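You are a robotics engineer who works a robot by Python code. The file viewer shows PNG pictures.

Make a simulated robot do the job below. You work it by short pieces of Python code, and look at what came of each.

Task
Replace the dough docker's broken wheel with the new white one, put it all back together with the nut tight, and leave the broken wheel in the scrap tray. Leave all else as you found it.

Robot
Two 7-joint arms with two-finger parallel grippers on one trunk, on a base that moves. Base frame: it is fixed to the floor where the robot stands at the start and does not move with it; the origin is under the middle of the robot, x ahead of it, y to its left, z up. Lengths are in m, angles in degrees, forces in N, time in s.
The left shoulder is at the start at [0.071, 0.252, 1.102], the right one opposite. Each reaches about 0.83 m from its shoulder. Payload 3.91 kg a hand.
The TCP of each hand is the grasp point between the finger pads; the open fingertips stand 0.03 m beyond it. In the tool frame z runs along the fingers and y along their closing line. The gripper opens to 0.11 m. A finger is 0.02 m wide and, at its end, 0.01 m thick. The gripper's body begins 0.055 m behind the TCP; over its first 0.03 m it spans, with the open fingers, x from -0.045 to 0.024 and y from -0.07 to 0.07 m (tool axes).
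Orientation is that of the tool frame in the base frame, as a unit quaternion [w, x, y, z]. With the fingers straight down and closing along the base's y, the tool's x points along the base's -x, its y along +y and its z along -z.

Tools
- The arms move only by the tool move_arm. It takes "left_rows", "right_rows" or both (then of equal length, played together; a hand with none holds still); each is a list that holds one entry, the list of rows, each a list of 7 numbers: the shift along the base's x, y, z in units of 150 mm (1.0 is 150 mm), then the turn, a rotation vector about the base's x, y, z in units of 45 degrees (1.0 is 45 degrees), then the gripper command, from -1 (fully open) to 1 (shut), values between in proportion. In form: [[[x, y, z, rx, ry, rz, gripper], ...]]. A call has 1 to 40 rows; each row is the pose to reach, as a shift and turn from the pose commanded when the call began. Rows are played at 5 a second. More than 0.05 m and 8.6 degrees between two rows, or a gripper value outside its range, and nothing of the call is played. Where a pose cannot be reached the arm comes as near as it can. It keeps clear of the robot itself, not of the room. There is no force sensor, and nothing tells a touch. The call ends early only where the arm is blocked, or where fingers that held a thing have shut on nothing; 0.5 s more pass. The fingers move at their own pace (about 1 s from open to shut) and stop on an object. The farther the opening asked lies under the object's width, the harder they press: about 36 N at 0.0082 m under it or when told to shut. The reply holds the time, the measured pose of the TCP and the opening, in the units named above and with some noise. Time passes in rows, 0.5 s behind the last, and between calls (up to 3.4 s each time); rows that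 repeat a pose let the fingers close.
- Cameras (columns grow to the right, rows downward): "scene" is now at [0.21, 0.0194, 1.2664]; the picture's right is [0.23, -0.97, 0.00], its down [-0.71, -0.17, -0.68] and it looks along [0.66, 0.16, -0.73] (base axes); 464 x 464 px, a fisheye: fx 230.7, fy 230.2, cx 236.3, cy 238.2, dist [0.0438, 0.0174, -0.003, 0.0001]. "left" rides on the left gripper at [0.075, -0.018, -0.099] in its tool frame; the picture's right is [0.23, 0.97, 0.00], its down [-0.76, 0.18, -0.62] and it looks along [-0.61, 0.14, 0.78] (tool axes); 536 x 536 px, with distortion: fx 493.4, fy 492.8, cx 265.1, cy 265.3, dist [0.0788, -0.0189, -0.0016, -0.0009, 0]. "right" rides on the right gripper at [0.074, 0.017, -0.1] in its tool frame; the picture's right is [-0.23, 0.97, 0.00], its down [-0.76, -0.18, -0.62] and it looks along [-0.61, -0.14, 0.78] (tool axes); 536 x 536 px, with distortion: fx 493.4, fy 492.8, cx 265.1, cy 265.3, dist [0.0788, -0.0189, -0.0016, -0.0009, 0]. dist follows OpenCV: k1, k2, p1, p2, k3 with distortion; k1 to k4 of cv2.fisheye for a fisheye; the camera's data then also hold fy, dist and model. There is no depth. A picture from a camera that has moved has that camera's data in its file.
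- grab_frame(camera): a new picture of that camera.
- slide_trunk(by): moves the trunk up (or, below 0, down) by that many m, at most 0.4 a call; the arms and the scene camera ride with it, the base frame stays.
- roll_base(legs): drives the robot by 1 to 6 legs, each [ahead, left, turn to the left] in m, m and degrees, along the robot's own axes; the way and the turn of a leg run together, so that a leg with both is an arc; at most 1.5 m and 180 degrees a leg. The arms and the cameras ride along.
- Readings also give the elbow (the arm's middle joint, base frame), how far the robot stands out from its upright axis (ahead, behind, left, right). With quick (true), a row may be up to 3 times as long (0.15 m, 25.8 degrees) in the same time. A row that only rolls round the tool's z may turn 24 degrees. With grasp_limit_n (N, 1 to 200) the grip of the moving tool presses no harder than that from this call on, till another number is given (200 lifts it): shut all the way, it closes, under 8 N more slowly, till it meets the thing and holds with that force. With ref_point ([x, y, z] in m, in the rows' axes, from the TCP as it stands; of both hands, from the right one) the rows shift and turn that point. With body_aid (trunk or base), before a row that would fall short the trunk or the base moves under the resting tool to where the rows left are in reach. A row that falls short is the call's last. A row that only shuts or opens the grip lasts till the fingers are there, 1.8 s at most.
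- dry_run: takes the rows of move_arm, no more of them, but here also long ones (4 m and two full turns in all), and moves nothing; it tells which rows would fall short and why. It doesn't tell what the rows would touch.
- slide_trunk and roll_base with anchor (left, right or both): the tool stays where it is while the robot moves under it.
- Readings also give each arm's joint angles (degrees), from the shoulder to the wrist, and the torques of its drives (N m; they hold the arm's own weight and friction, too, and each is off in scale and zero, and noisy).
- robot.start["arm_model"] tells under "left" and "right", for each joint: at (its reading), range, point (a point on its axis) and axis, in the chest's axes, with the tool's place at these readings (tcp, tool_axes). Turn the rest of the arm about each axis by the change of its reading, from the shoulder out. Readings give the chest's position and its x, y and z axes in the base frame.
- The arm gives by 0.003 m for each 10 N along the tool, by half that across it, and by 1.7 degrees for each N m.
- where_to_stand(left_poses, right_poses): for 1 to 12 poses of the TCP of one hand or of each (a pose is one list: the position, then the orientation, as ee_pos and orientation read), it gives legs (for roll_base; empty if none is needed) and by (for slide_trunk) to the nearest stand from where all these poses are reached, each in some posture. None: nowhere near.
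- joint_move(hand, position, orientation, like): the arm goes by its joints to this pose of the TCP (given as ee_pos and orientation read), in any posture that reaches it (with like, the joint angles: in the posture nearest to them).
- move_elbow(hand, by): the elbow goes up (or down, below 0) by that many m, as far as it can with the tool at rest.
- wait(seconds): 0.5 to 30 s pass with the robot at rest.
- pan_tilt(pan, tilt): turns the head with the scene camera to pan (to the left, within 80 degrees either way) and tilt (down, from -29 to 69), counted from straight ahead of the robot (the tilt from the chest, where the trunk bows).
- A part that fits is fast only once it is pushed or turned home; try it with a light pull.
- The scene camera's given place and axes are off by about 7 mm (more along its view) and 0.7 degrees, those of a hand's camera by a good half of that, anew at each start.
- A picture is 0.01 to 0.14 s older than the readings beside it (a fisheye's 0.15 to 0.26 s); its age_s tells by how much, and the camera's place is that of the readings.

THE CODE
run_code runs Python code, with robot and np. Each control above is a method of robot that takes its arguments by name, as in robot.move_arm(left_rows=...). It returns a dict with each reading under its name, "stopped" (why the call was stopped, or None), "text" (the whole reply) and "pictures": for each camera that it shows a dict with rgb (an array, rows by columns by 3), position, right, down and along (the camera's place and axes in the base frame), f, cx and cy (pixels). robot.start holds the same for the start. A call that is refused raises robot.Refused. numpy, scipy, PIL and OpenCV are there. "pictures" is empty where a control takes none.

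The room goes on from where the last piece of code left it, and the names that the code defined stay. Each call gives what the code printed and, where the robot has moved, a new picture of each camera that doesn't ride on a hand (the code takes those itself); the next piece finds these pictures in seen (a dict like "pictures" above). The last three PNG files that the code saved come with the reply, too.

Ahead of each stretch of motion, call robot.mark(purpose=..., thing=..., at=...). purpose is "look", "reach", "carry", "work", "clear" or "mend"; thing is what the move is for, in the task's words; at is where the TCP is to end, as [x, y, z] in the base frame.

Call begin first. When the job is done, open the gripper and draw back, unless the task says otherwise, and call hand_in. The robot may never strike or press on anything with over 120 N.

Request:
begin()

```text
The code runs in /workdir/runs/start0.
time_s: 0.0
left_ee_pos: [0.4627, 0.3684, 1.1364]
left_orientation: [-0.001, 0.001, 1.0, 0.0]
left_gripper_width: 0.1101
left_joint angles: [5.2, 129.0, 38.7, 97.6, 125.7, -92.4, 29.6]
left_joint torques: [13.2, 10.26, 5.54, -3.73, 0.02, -0.12, 0.26]
left_elbow: [0.1845, 0.5012, 1.2956]
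right_ee_pos: [0.4203, -0.0951, 1.1108]
right_orientation: [0.0, 0.0, 1.0, 0.0]
right_gripper_width: 0.11
right_joint angles: [128.5, 25.0, -64.5, 106.2, -72.8, 115.2, -93.1]
right_joint torques: [17.07, 1.08, 6.0, -1.48, 0.15, -0.03, 0.02]
right_elbow: [0.3764, -0.3682, 1.1615]
trunk travel left (down, up): [-0.366, 0.148]
robot x, y, heading: [-0.003, 0.0029, -0.2]
stands out: [0.513, 0.302, 0.579, 0.439]
chest position: [0.0528, -0.0001, 1.1114]
chest axes: [[0.8692, 0.0, -0.4945], [0.0, 1.0, 0.0], [0.4945, 0.0, 0.8692]]
head pan, tilt: [13.1, 47.0]
at 0 s; pictures: scene
```

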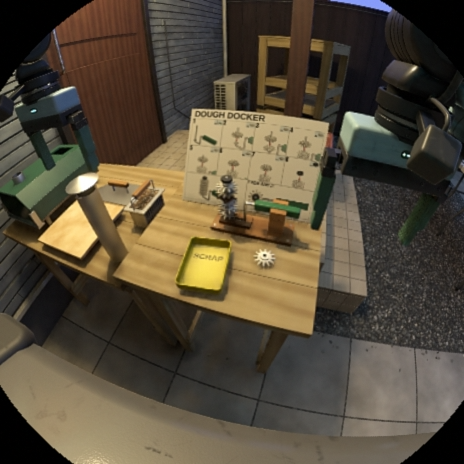

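```python
from PIL import Image
import cv2
print(robot.start.keys())
print(robot.start['arm_model'])
def save(p,name,scale=2,crop=None):
    a=p['rgb']
    if crop: a=a[crop[1]:crop[3],crop[0]:crop[2]]
    im=Image.fromarray(a.astype(np.uint8)); im=im.resize((int(im.width*scale),int(im.height*scale)),Image.BICUBIC); im.save(name)
r=robot.grab_frame(camera='scene'); ps=r['pictures']['scene']
print({k:v for k,v in ps.items() if k!='rgb'})
save(ps,'s.png',6,(160,95,350,305))
pl=robot.grab_frame(camera='left')['pictures']['left']; save(pl,'l.png')
pr=robot.grab_frame(camera='right')['pictures']['right']; save(pr,'r.png')
print({k:v for k,v in pr.items() if k!='rgb'})
```

```text
dict_keys(['stopped', 'text', 'time_s', 'left_ee_pos', 'left_orientation', 'left_gripper_width', 'left_joint angles', 'left_joint torques', 'left_elbow', 'right_ee_pos', 'right_orientation', 'right_gripper_width', 'right_joint angles', 'right_joint torques', 'right_elbow', 'trunk travel left (down, up)', 'robot x, y, heading', 'stands out', 'chest position', 'chest axes', 'head pan, tilt', 'pictures', 'arm_model'])
{'left': {'at': [5.22, 128.96, 38.71, 97.65, 125.74, -92.44, 29.62], 'range': [[-66.0, 170.0], [-23.0, 147.0], [-147.0, 147.0], [2.0, 144.0], [-164.0, 164.0], [-115.0, 115.0], [-172.0, 172.0]], 'point': [[0.02, 0.182, 0.0], [0.02, 0.252, 0.0], [0.0143, 0.3296, 0.0625], [0.023, 0.499, 0.2251], [0.0963, 0.472, 0.2918], [0.2497, 0.369, 0.3893], [0.2769, 0.369, 0.3415]], 'axis': [[0.0, -1.0, 0.0], [0.9959, 0.0, 0.091], [0.0572, -0.7775, -0.6262], [0.6779, 0.4907, -0.5474], [-0.734, 0.4932, -0.4669], [-0.4291, -0.8696, -0.2441], [-0.4947, 0.0002, 0.869]], 'slides': [False, False, False, False, False, False, False], 'tcp': [0.3437, 0.369, 0.2242], 'tool_axes': [[-0.869, -0.0006, -0.4947], [-0.0004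, 1.0, -0.0004], [0.4947, -0.0002, -0.869]]}, 'right': {'at': [128.45, 24.98, -64.53, 106.22, -72.76, 115.16, -93.06], 'range': [[-66.0, 170.0], [-23.0, 147.0], [-147.0, 147.0], [2.0, 144.0], [-164.0, 164.0], [-115.0, 115.0], [-172.0, 172.0]], 'point': [[0.02, -0.182, 0.0], [0.02, -0.252, 0.0], [0.0909, -0.2942, 0.0563], [0.2572, -0.368, 0.2048], [0.2613, -0.2845, 0.2645], [0.2262, -0.0957, 0.3467], [0.2534, -0.0957, 0.299]], 'axis': [[0.0, -1.0, 0.0], [0.6219, 0.0, -0.7831], [0.7099, -0.4223, 0.5637], [-0.7037, -0.3898, 0.5941], [-0.1684, 0.9038, 0.3935], [-0.8678, 0.0534, -0.494], [0.4947, 0.0001, -0.8691]], 'slides': [False, False, False, False, False, False, False], 'tcp': [0.3202, -0.0956, 0.1816], 'tool_axes': [[-0.8691, 0.0001, -0.4947], [0.0, 1.0, 0.0001], [0.4947, 0.0001, -0.8691]]}}
{'position': array([0.21  , 0.0194, 1.2664]), 'right': array([ 0.2275, -0.9738,  0.    ]), 'down': array([-0.7117, -0.1662, -0.6825]), 'along': array([ 0.6646,  0.1552, -0.7309]), 'f': 230.7, 'cx': 236.3, 'cy': 238.2, 'fy': 230.2, 'dist': array([ 0.0438,  0.0174, -0.003 ,  0.0001]), 'model': 'fisheye', 'age_s': 0.209}
{'position': array([ 0.3475, -0.0773,  1.2108]), 'right': array([2.272e-01, 9.738e-01, 2.000e-04]), 'down': array([ 0.7616, -0.1778,  0.6232]), 'along': array([ 0.607 , -0.1414, -0.782 ]), 'f': 493.4, 'cx': 265.1, 'cy': 265.3, 'fy': 492.8, 'dist': array([ 0.0788, -0.0189, -0.0016, -0.0009,  0.    ]), 'model': 'radial', 'age_s': 0.04}
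at 0 s; pictures: s.png, l.png, r.png
```

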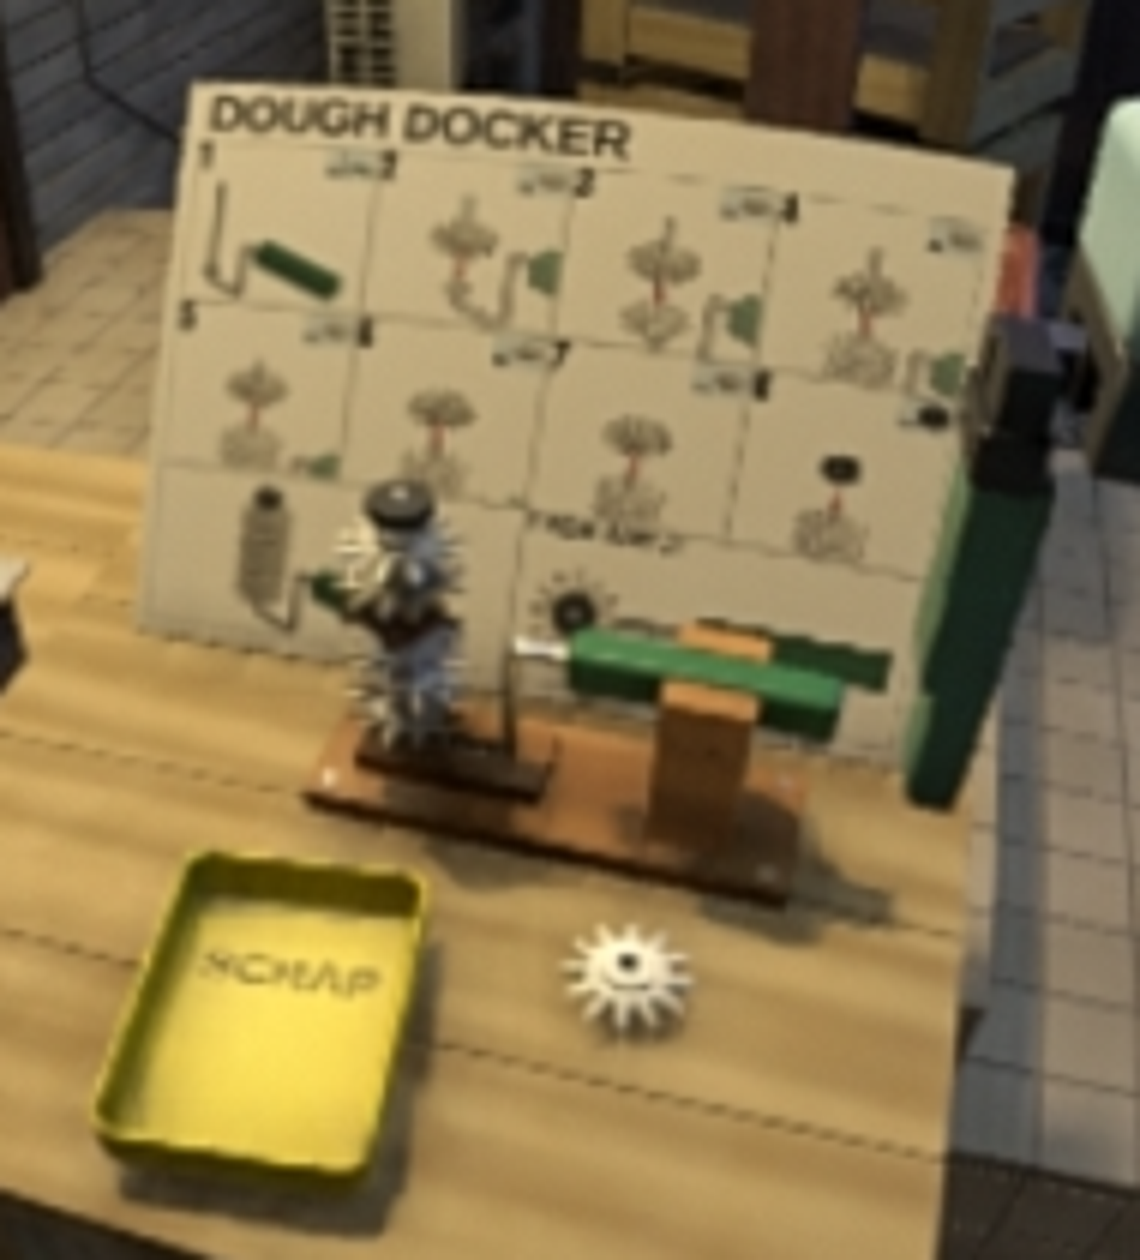

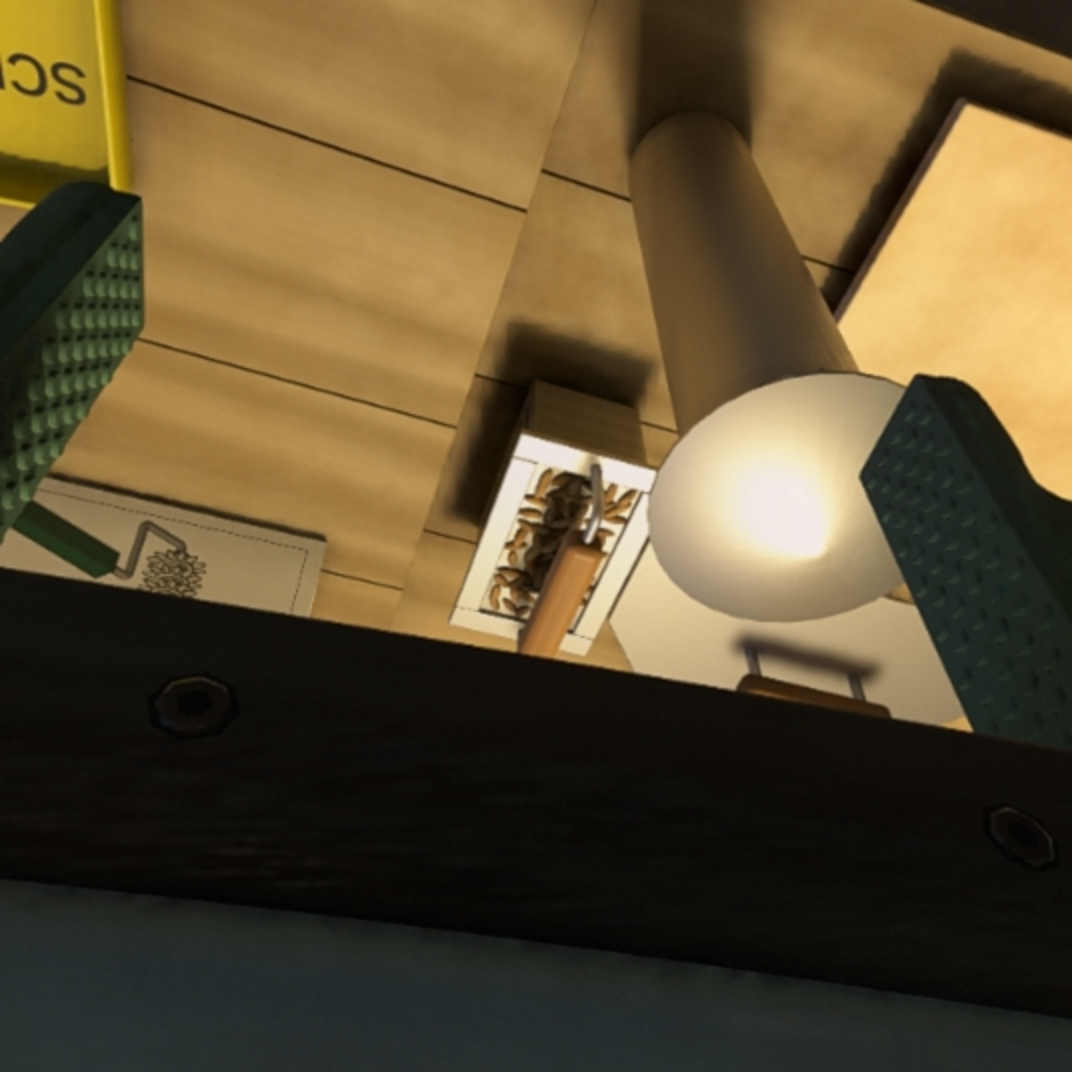

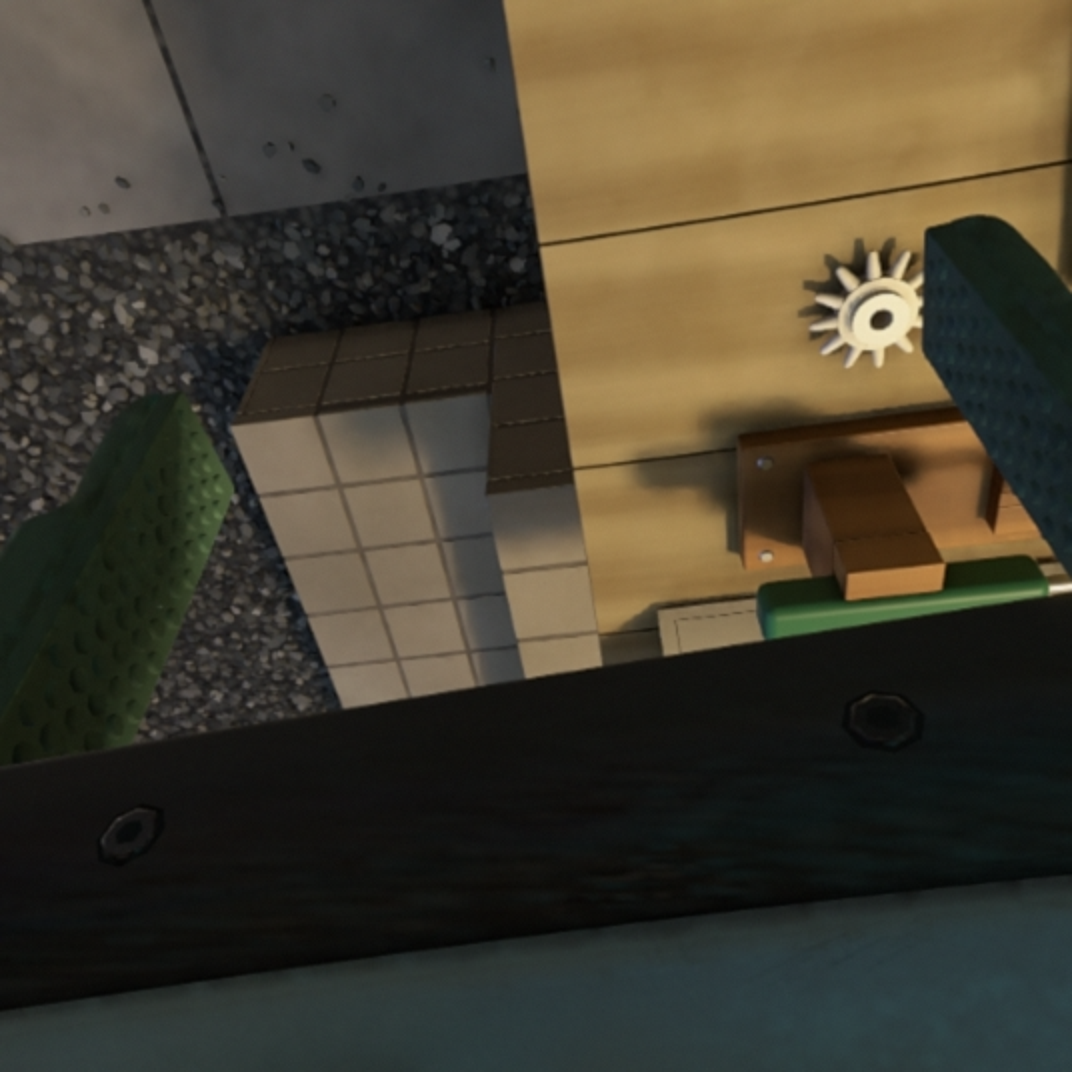

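```python
from scipy.spatial.transform import Rotation as Rot
def K(p): return np.array([[p['f'],0,p['cx']],[0,p.get('fy',p['f']),p['cy']],[0,0,1.]])
def Rc(p): return np.stack([p['right'],p['down'],p['along']],1)
def ray(p,u,v):
    pt=np.array([[[u,v]]],float)
    if p['model']=='fisheye': n=cv2.fisheye.undistortPoints(pt,K(p),np.array(p['dist'],float))
    else: n=cv2.undistortPoints(pt,K(p),np.array(p['dist'],float))
    d=Rc(p)@np.array([n[0,0,0],n[0,0,1],1]); return d/np.linalg.norm(d)
def proj(p,X):
    X=np.atleast_2d(X).astype(float); c=((X-p['position'])@Rc(p)).reshape(-1,1,3)
    if p['model']=='fisheye': o,_=cv2.fisheye.projectPoints(c,np.zeros(3),np.zeros(3),K(p),np.array(p['dist'],float))
    else: o,_=cv2.projectPoints(c,np.zeros(3),np.zeros(3),K(p),np.array(p['dist'],float))
    return o.reshape(-1,2)
def onz(p,u,v,z):
    d=ray(p,u,v); return p['position']+d*(z-p['position'][2])/d[2]
def tri(obs):
    A=np.zeros((3,3));b=np.zeros(3)
    for p,u,v in obs:
        d=ray(p,u,v);M=np.eye(3)-np.outer(d,d);A+=M;b+=M@p['position']
    X=np.linalg.solve(A,b); return X,[np.round(proj(p,X)[0]-[u,v],1) for p,u,v in obs]
def grab(cam,n=6):
    L=[robot.grab_frame(camera=cam)['pictures'][cam] for i in range(n)]
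    p=dict(L[-1]); p['rgb']=np.mean([l['rgb'].astype(float) for l in L],0)
    for k in ['position','right','down','along']: p[k]=np.mean([l[k] for l in L],0)
    return p
np.set_printoptions(precision=4,suppress=True)
S0=grab('scene',16); R0=grab('right'); L0=grab('left')
save(S0,'s.png',12,(200,160,300,250))
save(S0,'s2.png',7,(175,100,335,225))
save(R0,'r.png',6,(360,100,536,330))
print(tri([(S0,160+628/6-.5,95+962/6-.5),(R0,881/2-.5,319/2-.5)]))
print(tri([(S0,160+768/6-.5,95+873/6-.5),(R0,764/2-.5,463/2-.5)]))
print(tri([(S0,160+786/6-.5,95+783/6-.5),(R0,766/2-.5,555/2-.5)]))
print(tri([(S0,160+138/6-.5,95+630/6-.5),(L0,326/2-.5,540/2-.5)]))
print(robot.grab_frame(camera='scene')['time_s'])
```

```text
(array([0.5836, 0.0312, 0.8058]), [array([0.9, 1.5]), array([4. , 3.1])])
(array([ 0.6534, -0.0246,  0.8015]), [array([0.9, 1.5]), array([3.7, 3. ])])
(array([ 0.7136, -0.0287,  0.8032]), [array([0.8, 1.5]), array([3.5, 3.3])])
(array([0.7397, 0.3204, 0.8232]), [array([ 0., -0.]), array([ 0. , -0.1])])
Traceback (most recent call last):
  File "code2", line 36, in <module>
    print(robot.grab_frame(camera='scene')['time_s'])
          ~~~~~~~~~~~~~~~~~~~~~~~~~~~~~~~~^^^^^^^^^^
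KeyError: 'time_s'
at 0 s; pictures: s.png, s2.png, r.png
```

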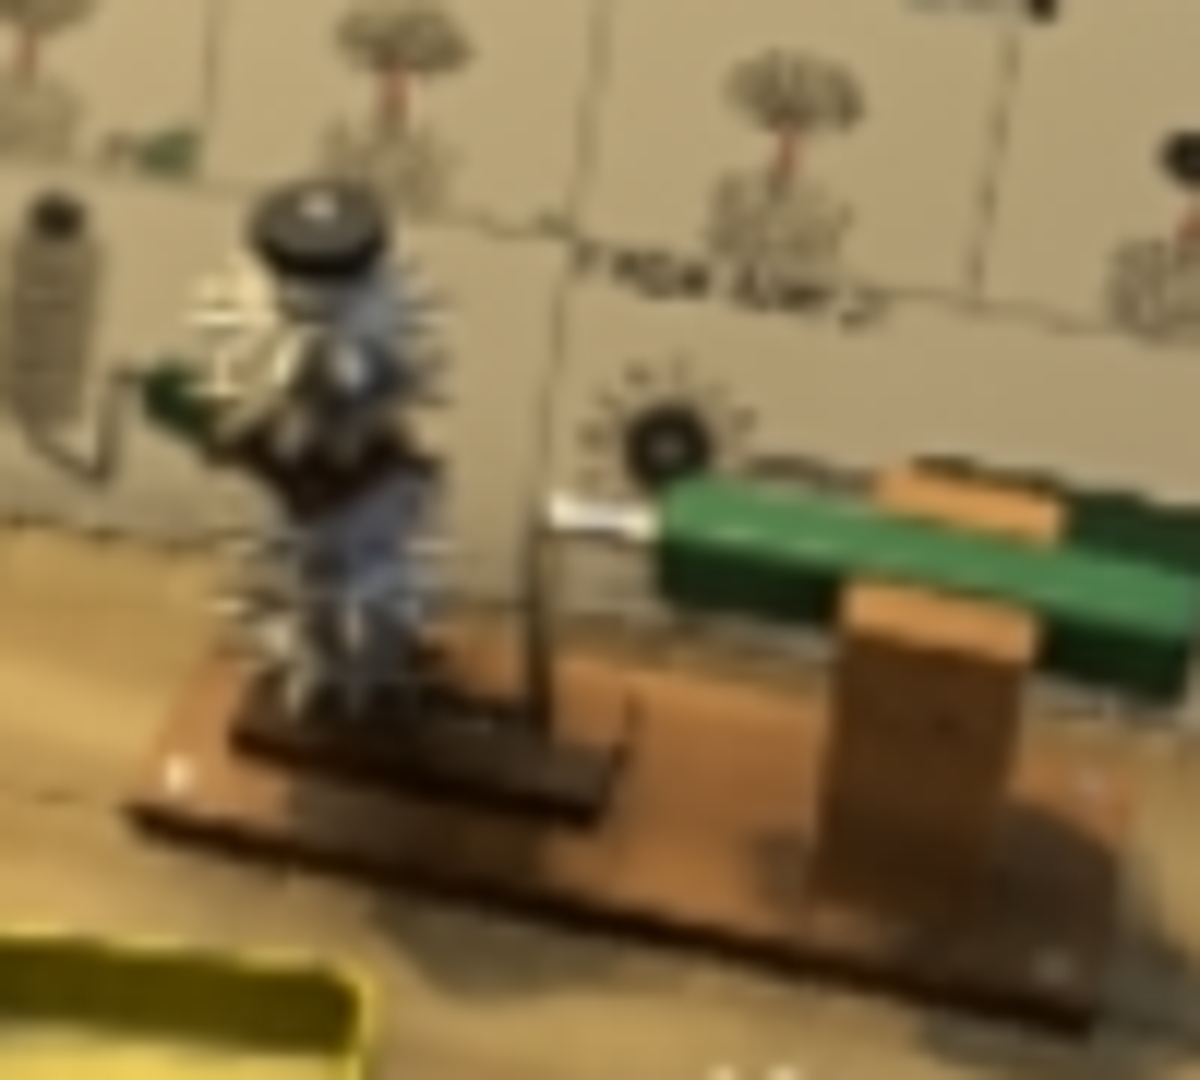

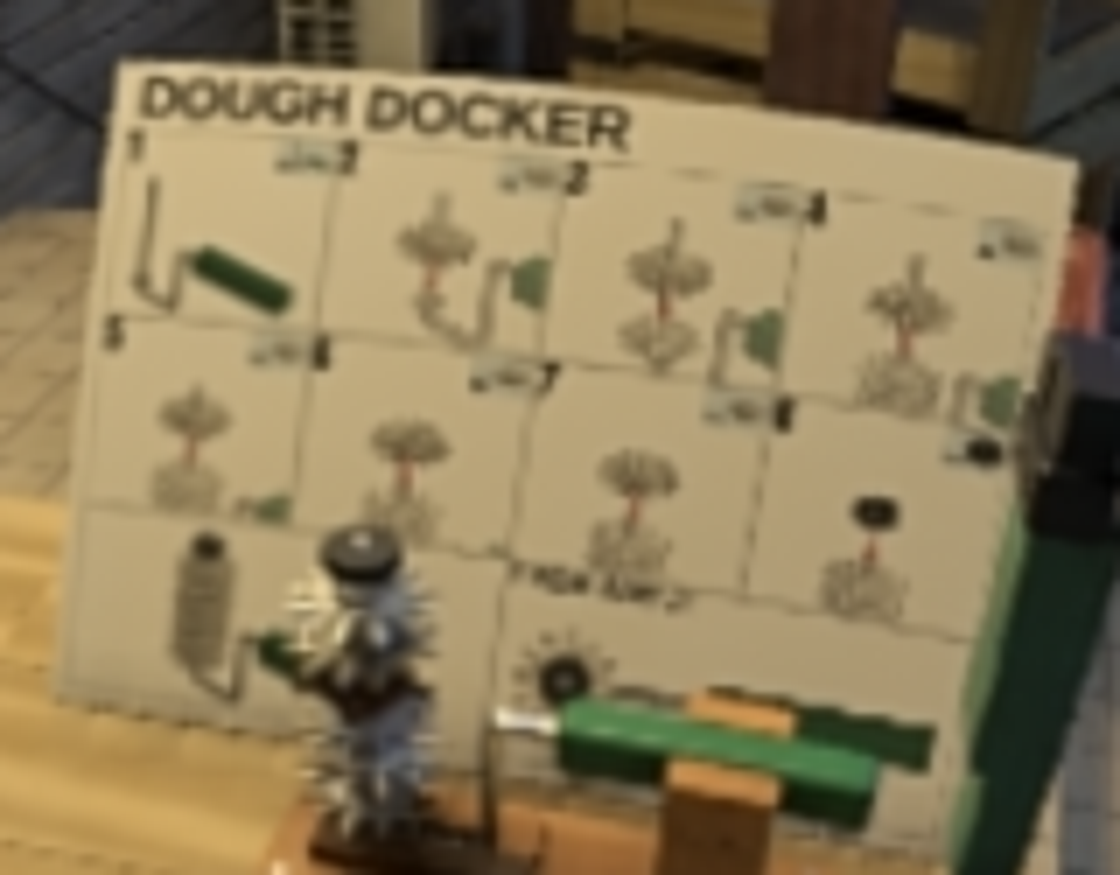

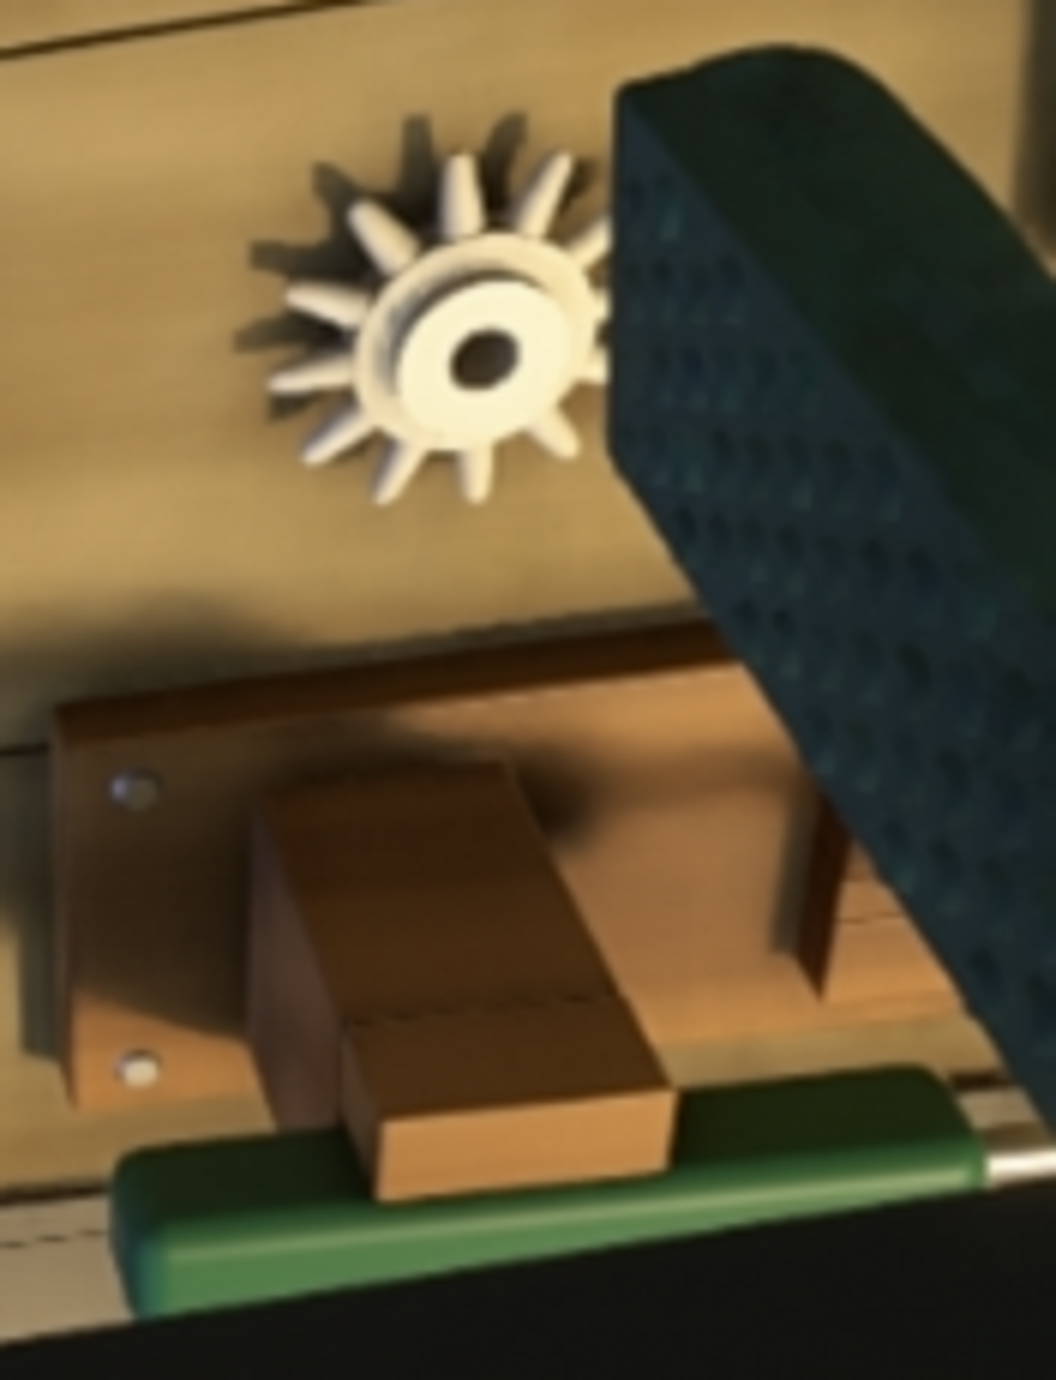

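```python
zt=0.79
def s6(u,v): return (160+u/6-.5,95+v/6-.5)
def s12(u,v): return (200+u/12-.5,160+v/12-.5)
for n,uv,z in [('tbl FL',(114,276),zt),('tbl FR',(312,335),zt),('tbl BR',(326,200),zt),('scrL',s12(178,773),.802),('scrR',s12(1052,968),.802),('scrR2',s12(1088,783),.802),
 ('tray1',s6(195,855),.82),('tray2',s6(430,878),.82),('tray3',s6(365,1175),.82),('tray4',s6(95,1130),.82),('boardL',s6(138,630),zt),('boardR',s6(900,770),zt),('pin',(120,260),zt),('new',s6(628,962),.812)]:
    print(n,onz(S0,*uv,z))
for z in [.94,.96,.98,1.0]: print('nut',onz(S0,*s12(318,205),z))
for z in [1.0,1.05,1.1]: print('btop',onz(S0,*s6(192,82),z),onz(S0,*s6(1012,170),z))
print(onz(R0,658/2,608/2,zt),onz(L0,326/2,540/2,zt))
save(S0,'s.png',2.5)
```

```text
tbl FL [0.4354 0.4053 0.79  ]
tbl FR [ 0.4017 -0.1034  0.79  ]
tbl BR [ 0.8975 -0.1481  0.79  ]
scrL [0.6736 0.1939 0.802 ]
scrR [ 0.6571 -0.0209  0.802 ]
scrR2 [ 0.7219 -0.0251  0.802 ]
tray1 [0.5931 0.2312 0.82  ]
tray2 [0.6036 0.1251 0.82  ]
tray3 [0.4537 0.1126 0.82  ]
tray4 [0.4468 0.2188 0.82  ]
boardL [0.7792 0.3429 0.79  ]
boardR [ 0.7589 -0.0865  0.79  ]
pin [0.4882 0.4176 0.79  ]
new [0.5829 0.0338 0.812 ]
nut [0.7191 0.1664 0.94  ]
nut [0.6879 0.1574 0.96  ]
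nut [0.6567 0.1484 0.98  ]
nut [0.6255 0.1394 1.    ]
btop [1.1503 0.4355 1.    ] [ 1.1195 -0.128   1.    ]
btop [0.9738 0.3574 1.05  ] [ 0.9488 -0.1004  1.05  ]
btop [0.7973 0.2793 1.1   ] [ 0.7781 -0.0727  1.1   ]
[ 0.7471 -0.0942  0.79  ] [0.7688 0.3185 0.79  ]
at 0 s; pictures: s.png
```

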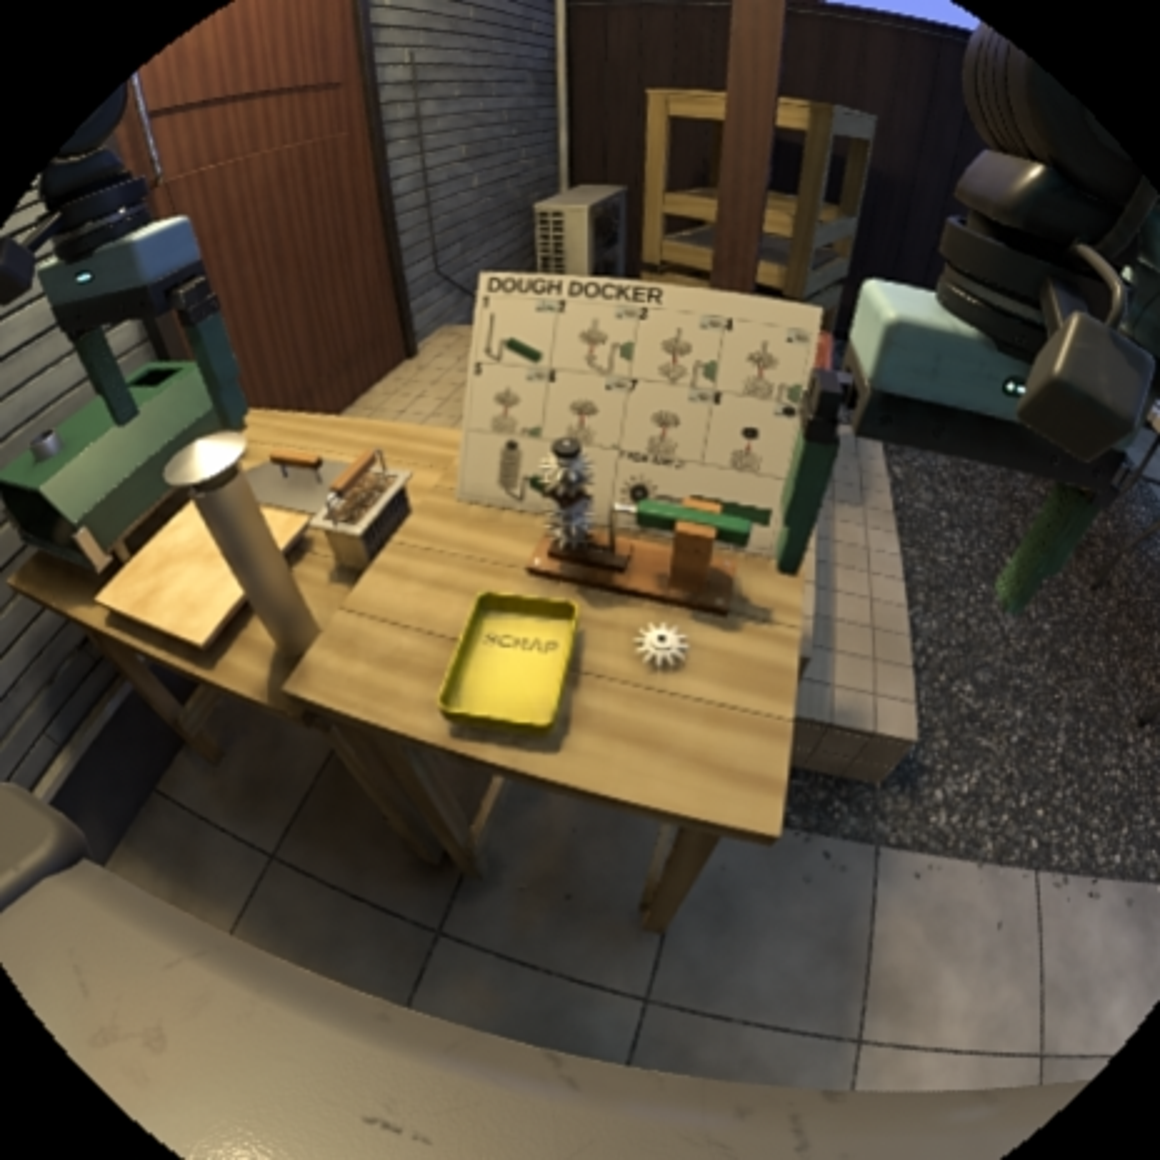

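```python
print(tri([(S0,207/2.5,449/2.5),(L0,822/2,553/2)]))
for uv in [(655/2.5,930/2.5),(470/2.5,875/2.5)]: print('leg',onz(S0,*uv,0))
def Rz(a): return Rot.from_euler('z',a,degrees=True)
RD=Rot.from_quat([0,1,0,0])
def Q(yaw):
    q=(Rz(yaw)*RD).as_quat(); return [q[3],q[0],q[1],q[2]]
P=[[.69,.155,1.06],[.69,.155,.92],[.583,.03,.835],[.52,.17,.85],[.62,.29,.835]]
print(robot.where_to_stand(left_poses=[p+Q(0) for p in P])['text'])
print(robot.where_to_stand(right_poses=[p+Q(0) for p in P])['text'])
d=(np.array([.59,.155,1.06])-robot.start['left_ee_pos'])/.15
print(robot.dry_run(left_rows=[[list(d)+[0,0,0,0]]])['text'])
```

```text
(array([0.5442, 0.4751, 1.0173]), [array([ 0.8, -0.9]), array([ 3.2, -4.1])])
leg [ 0.4615 -0.0593  0.    ]
leg [0.4848 0.3549 0.    ]
legs: [[0.15, 0.0, 0.0]]
by: 0.0
legs: [[0.15, 0.15, 0.0], [0.0, 0.0, 15.0]]
by: 0.0
left hand would fall short: row 1 (row 1: joint 2 at its end (1 is at the shoulder); short by 0.053 m and 0.0 degrees; another posture of the arm reaches the last pose; with body_aid the robot looks for a place from which the rows are in reach)
at 0 s; pictures: scene
```

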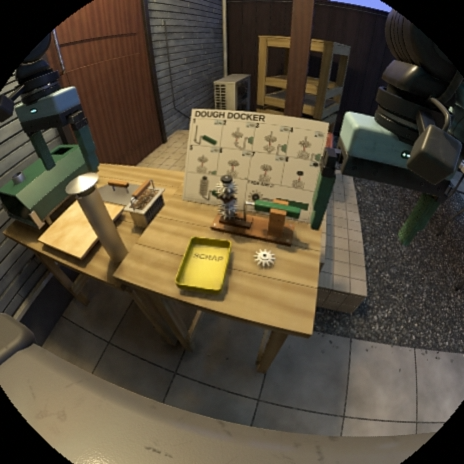

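```python
print([onz(S0,*uv,0) for uv in [(60,362),(150,392),(236,418),(330,433),(25,310)]])
robot.mark(purpose='reach',thing='the nut of the dough docker',at=[0.567,0.135,1.11])
st=robot.roll_base(legs=[[0.15,0.10,15]])
print(st['text'])
R1=grab('right'); S1=grab('scene',10)
save(R1,'r.png',2)
u,v=proj(R1,[.69,.155,.9])[0].astype(int); print(u,v)
save(R1,'r2.png',5,(u-100,v-110,u+100,v+110))
u,v=proj(S1,[.69,.155,.9])[0].astype(int); print(u,v)
save(S1,'s.png',9,(u-60,v-60,u+60,v+60))
```

```text
[array([0.1295, 1.0865, 0.    ]), array([0.2007, 0.4745, 0.    ]), array([0.2012, 0.0188, 0.    ]), array([ 0.1955, -0.4539,  0.    ]), array([0.3051, 1.6342, 0.    ])]
time_s: 1.4
left_ee_pos: [0.4907, 0.5999, 1.1346]
left_orientation: [-0.002, -0.132, 0.991, -0.002]
left_gripper_width: 0.1101
left_joint angles: [5.2, 128.9, 38.7, 97.6, 125.8, -92.4, 29.6]
left_joint torques: [13.49, 10.79, 5.89, -3.53, 0.12, -0.23, 0.23]
left_elbow: [0.1848, 0.6506, 1.2953]
right_ee_pos: [0.5709, 0.1414, 1.1104]
right_orientation: [-0.001, -0.13, 0.991, -0.002]
right_gripper_width: 0.11
right_joint angles: [128.5, 24.9, -64.6, 106.1, -72.7, 115.2, -93.1]
right_joint torques: [17.43, 2.15, 6.22, -1.55, 0.22, 0.09, 0.02]
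right_elbow: [0.5961, -0.1362, 1.1635]
trunk travel left (down, up): [-0.366, 0.148]
robot x, y, heading: [0.1371, 0.1183, 15.5]
stands out: [0.517, 0.3, 0.582, 0.436]
chest position: [0.1898, 0.1364, 1.1119]
chest axes: [[0.8382, 0.2248, -0.4969], [-0.2603, 0.9655, -0.0022], [0.4793, 0.1312, 0.8678]]
head pan, tilt: [13.2, 47.0]
280 210
331 254
at 1 s; pictures: scene, r.png, r2.png, s.png
```

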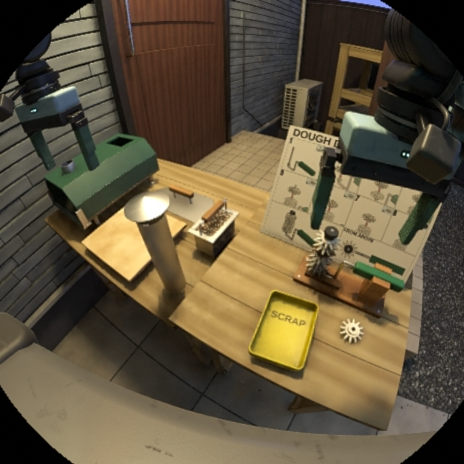

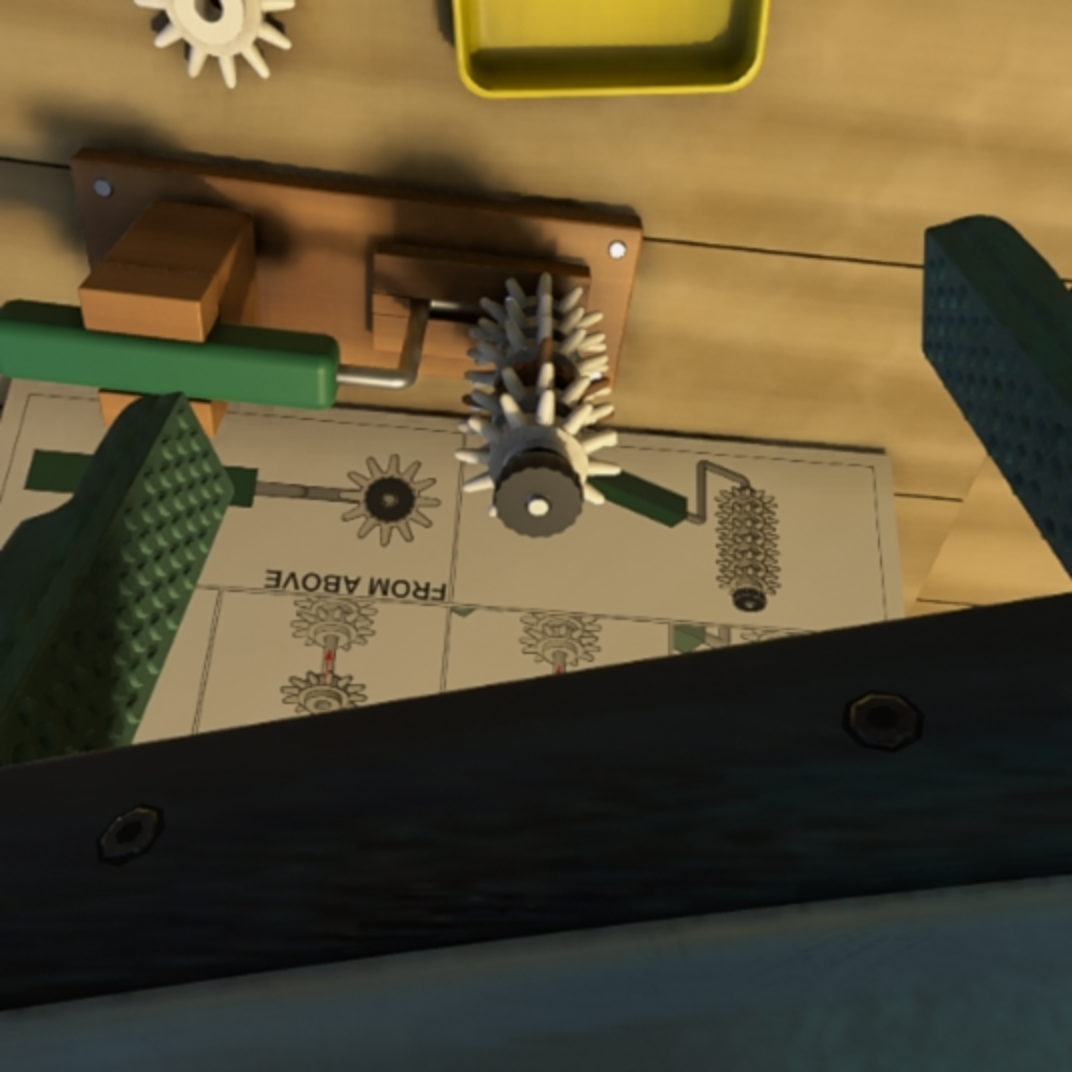

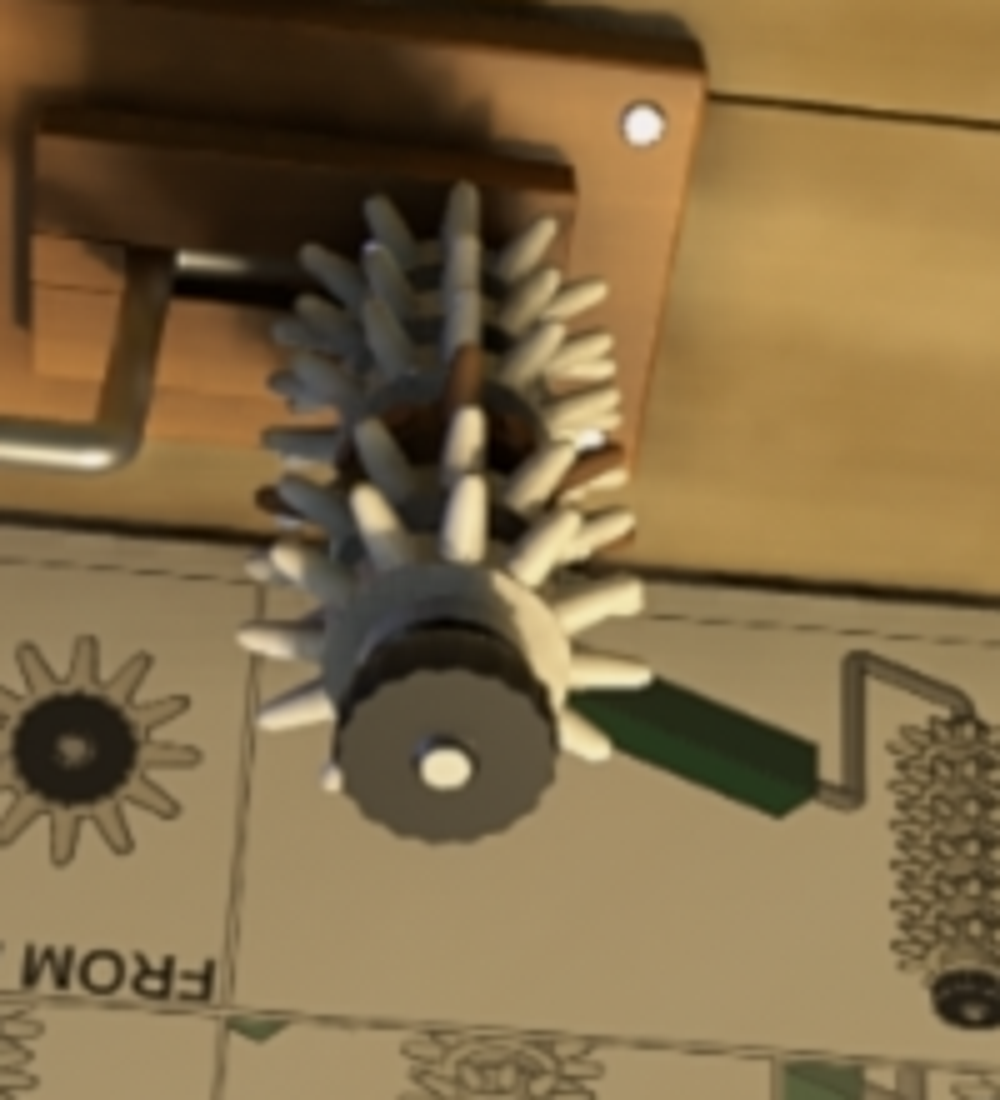

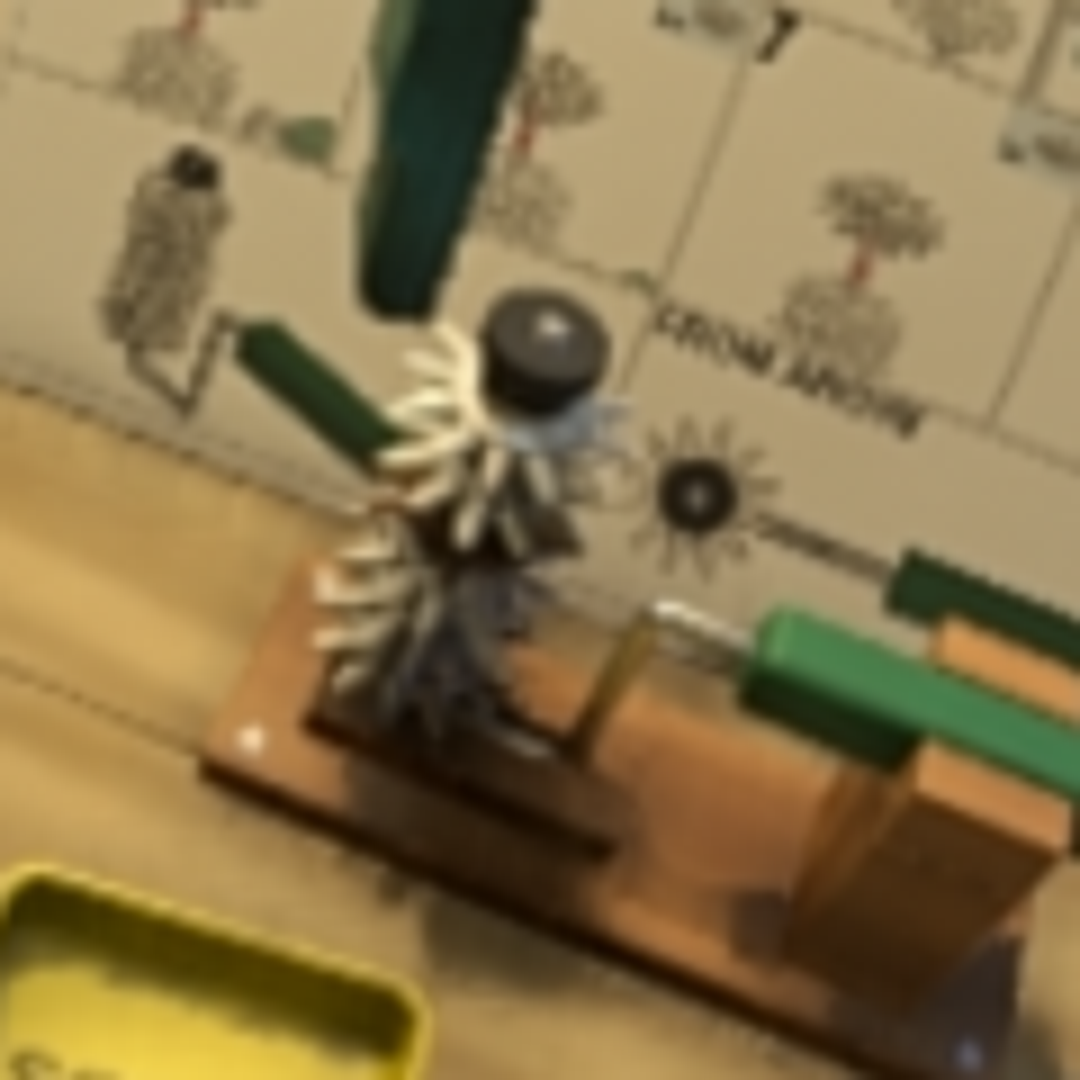

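```python
def r2(u,v): return (180+u/5-.5,100+v/5-.5)
def s9(u,v): return (271+u/9-.5,194+v/9-.5)
print('scrR',tri([(R0,360+134/6-.5,100+789/6-.5),(R1,102/2-.5,187/2-.5)]))
print('blockcorner',tri([(R0,360+383/6-.5,100+1122/6-.5),(R1,80/2-.5,289/2-.5)]))
print('new',tri([(R0,360+484/6-.5,100+359/6-.5),(R1,209/2-.5,8/2-.5)]))
print('scrL',tri([(R1,*r2(643,124)),(S1,*s9(251,738)),(S0,*s12(178,773))]))
print('axle',tri([(R1,*r2(445,767)),(S1,*s9(552,322)),(S0,*s12(318,205))]))
L=[robot.grab_frame(camera='right') for i in range(10)]
print(L[0].keys(),L[0]['text'])
print(np.array([l['pictures']['right']['position'] for l in L]))
print(np.array([l['pictures']['right']['along'] for l in L]))
for z in (.79,.8,.81): print(onz(R1,*r2(643,124),z),onz(R1,*r2(590,438),z),onz(R1,50.5,93,z))
```

```text
scrR (array([ 0.6434, -0.029 ,  0.8104]), [array([-0.3,  0.9]), array([ 0.5, -0.9])])
blockcorner (array([ 0.6477, -0.0099,  0.8935]), [array([-0.3,  1. ]), array([ 0.6, -1. ])])
new (array([0.577 , 0.0256, 0.8131]), [array([-0.6,  1.3]), array([ 0.8, -1.4])])
scrL (array([0.6666, 0.1922, 0.809 ]), [array([15.8,  6.6]), array([4.8, 4.2]), array([-0.3, -0. ])])
axle (array([0.6945, 0.1603, 0.9556]), [array([21.5,  9. ]), array([6.2, 5.2]), array([-0.4,  0. ])])
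dict_keys(['stopped', 'text', 'taken', 'pictures']) taken
[[0.4966 0.1385 1.2108]
 [0.4966 0.1385 1.2108]
 [0.4966 0.1385 1.2108]
 [0.4966 0.1385 1.2108]
 [0.4966 0.1385 1.2108]
 [0.4966 0.1385 1.2108]
 [0.4966 0.1385 1.2108]
 [0.4966 0.1385 1.2108]
 [0.4966 0.1385 1.2108]
 [0.4966 0.1385 1.2108]]
[[ 0.6195  0.0172 -0.7848]
 [ 0.6195  0.0172 -0.7848]
 [ 0.6195  0.0172 -0.7848]
 [ 0.6195  0.0172 -0.7848]
 [ 0.6195  0.0172 -0.7848]
 [ 0.6195  0.0172 -0.7848]
 [ 0.6195  0.0172 -0.7848]
 [ 0.6195  0.0172 -0.7848]
 [ 0.6195  0.0172 -0.7848]
 [ 0.6195  0.0172 -0.7848]]
[0.6691 0.1802 0.79  ] [0.7316 0.1756 0.79  ] [ 0.6517 -0.0382  0.79  ]
[0.665  0.1792 0.8   ] [0.726  0.1748 0.8   ] [ 0.648 -0.034  0.8  ]
[0.6609 0.1782 0.81  ] [0.7204 0.1739 0.81  ] [ 0.6444 -0.0298  0.81  ]
at 1 s; pictures: none, as the robot has not moved
```

```python
def toolpose(st,h='right'):
    q=st[h+'_orientation']; return np.array(st[h+'_ee_pos'],float),Rot.from_quat([q[1],q[2],q[3],q[0]]).as_matrix()
for s_,p in [(robot.start,R0),(st,R1)]:
    t,R=toolpose(s_); print(R.T@(p['position']-t)); print(R.T@Rc(p))
print(st['right_ee_pos'],st['right_orientation'])
t,R=toolpose(robot.start)
C0=dict(R0); C0['position']=R.T@(R0['position']-t)
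for k in ['right','down','along']: C0[k]=R.T@R0[k]
for uv in [(926/2,230/2),(924/2,352/2),(183/2,393/2),(233/2,487/2)]:
    d=ray(C0,*uv); y=.055*np.sign(d[1]); print(C0['position']+d*(y-C0['position'][1])/d[1], onz(C0,*uv,.03))
for uv in [(883/2,720/2),(131/2,834/2),(0,766/2),(535,592/2),(0,1008/2),(535,875/2)]:
    d=ray(C0,*uv); print(C0['position']+d*(.024-C0['position'][0])/d[0])
print({k:v for k,v in S1.items() if k!='rgb'})
save(R1,'a.png',6,(400,80,536,320)); save(R1,'b.png',6,(0,170,150,400))
```

```text
[ 0.0728  0.0178 -0.1   ]
[[-0.2272 -0.7616 -0.607 ]
 [ 0.9738 -0.1778 -0.1414]
 [-0.0002 -0.6232  0.782 ]]
[ 0.0728  0.016  -0.1003]
[[-0.2248 -0.7638 -0.6049]
 [ 0.9744 -0.1758 -0.1403]
 [ 0.0008 -0.621   0.7838]]
[0.5709, 0.1414, 1.1104] [-0.001, -0.13, 0.991, -0.002]
[0.0138 0.055  0.0219] [0.0099 0.0575 0.03  ]
[-0.0034  0.055   0.0214] [-0.0088  0.0576  0.03  ]
[ 0.0052 -0.055   0.0387] [ 0.0094 -0.0504  0.03  ]
[-0.0139 -0.055   0.0388] [-0.0084 -0.0504  0.03  ]
[ 0.024   0.0277 -0.0611]
[ 0.024  -0.0202 -0.0612]
[ 0.024  -0.033  -0.0534]
[ 0.024   0.0411 -0.0532]
[ 0.024  -0.0243 -0.0718]
[ 0.024   0.0335 -0.0719]
{'position': array([0.3368, 0.1966, 1.2657]), 'right': array([ 0.4738, -0.8806,  0.0015]), 'down': array([-0.6453, -0.3484, -0.6798]), 'along': array([ 0.5992,  0.3211, -0.7334]), 'f': 230.7, 'cx': 236.3, 'cy': 238.2, 'fy': 230.2, 'dist': array([ 0.0438,  0.0174, -0.003 ,  0.0001]), 'model': 'fisheye', 'age_s': 0.226}
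at 1 s; pictures: a.png, b.png
```

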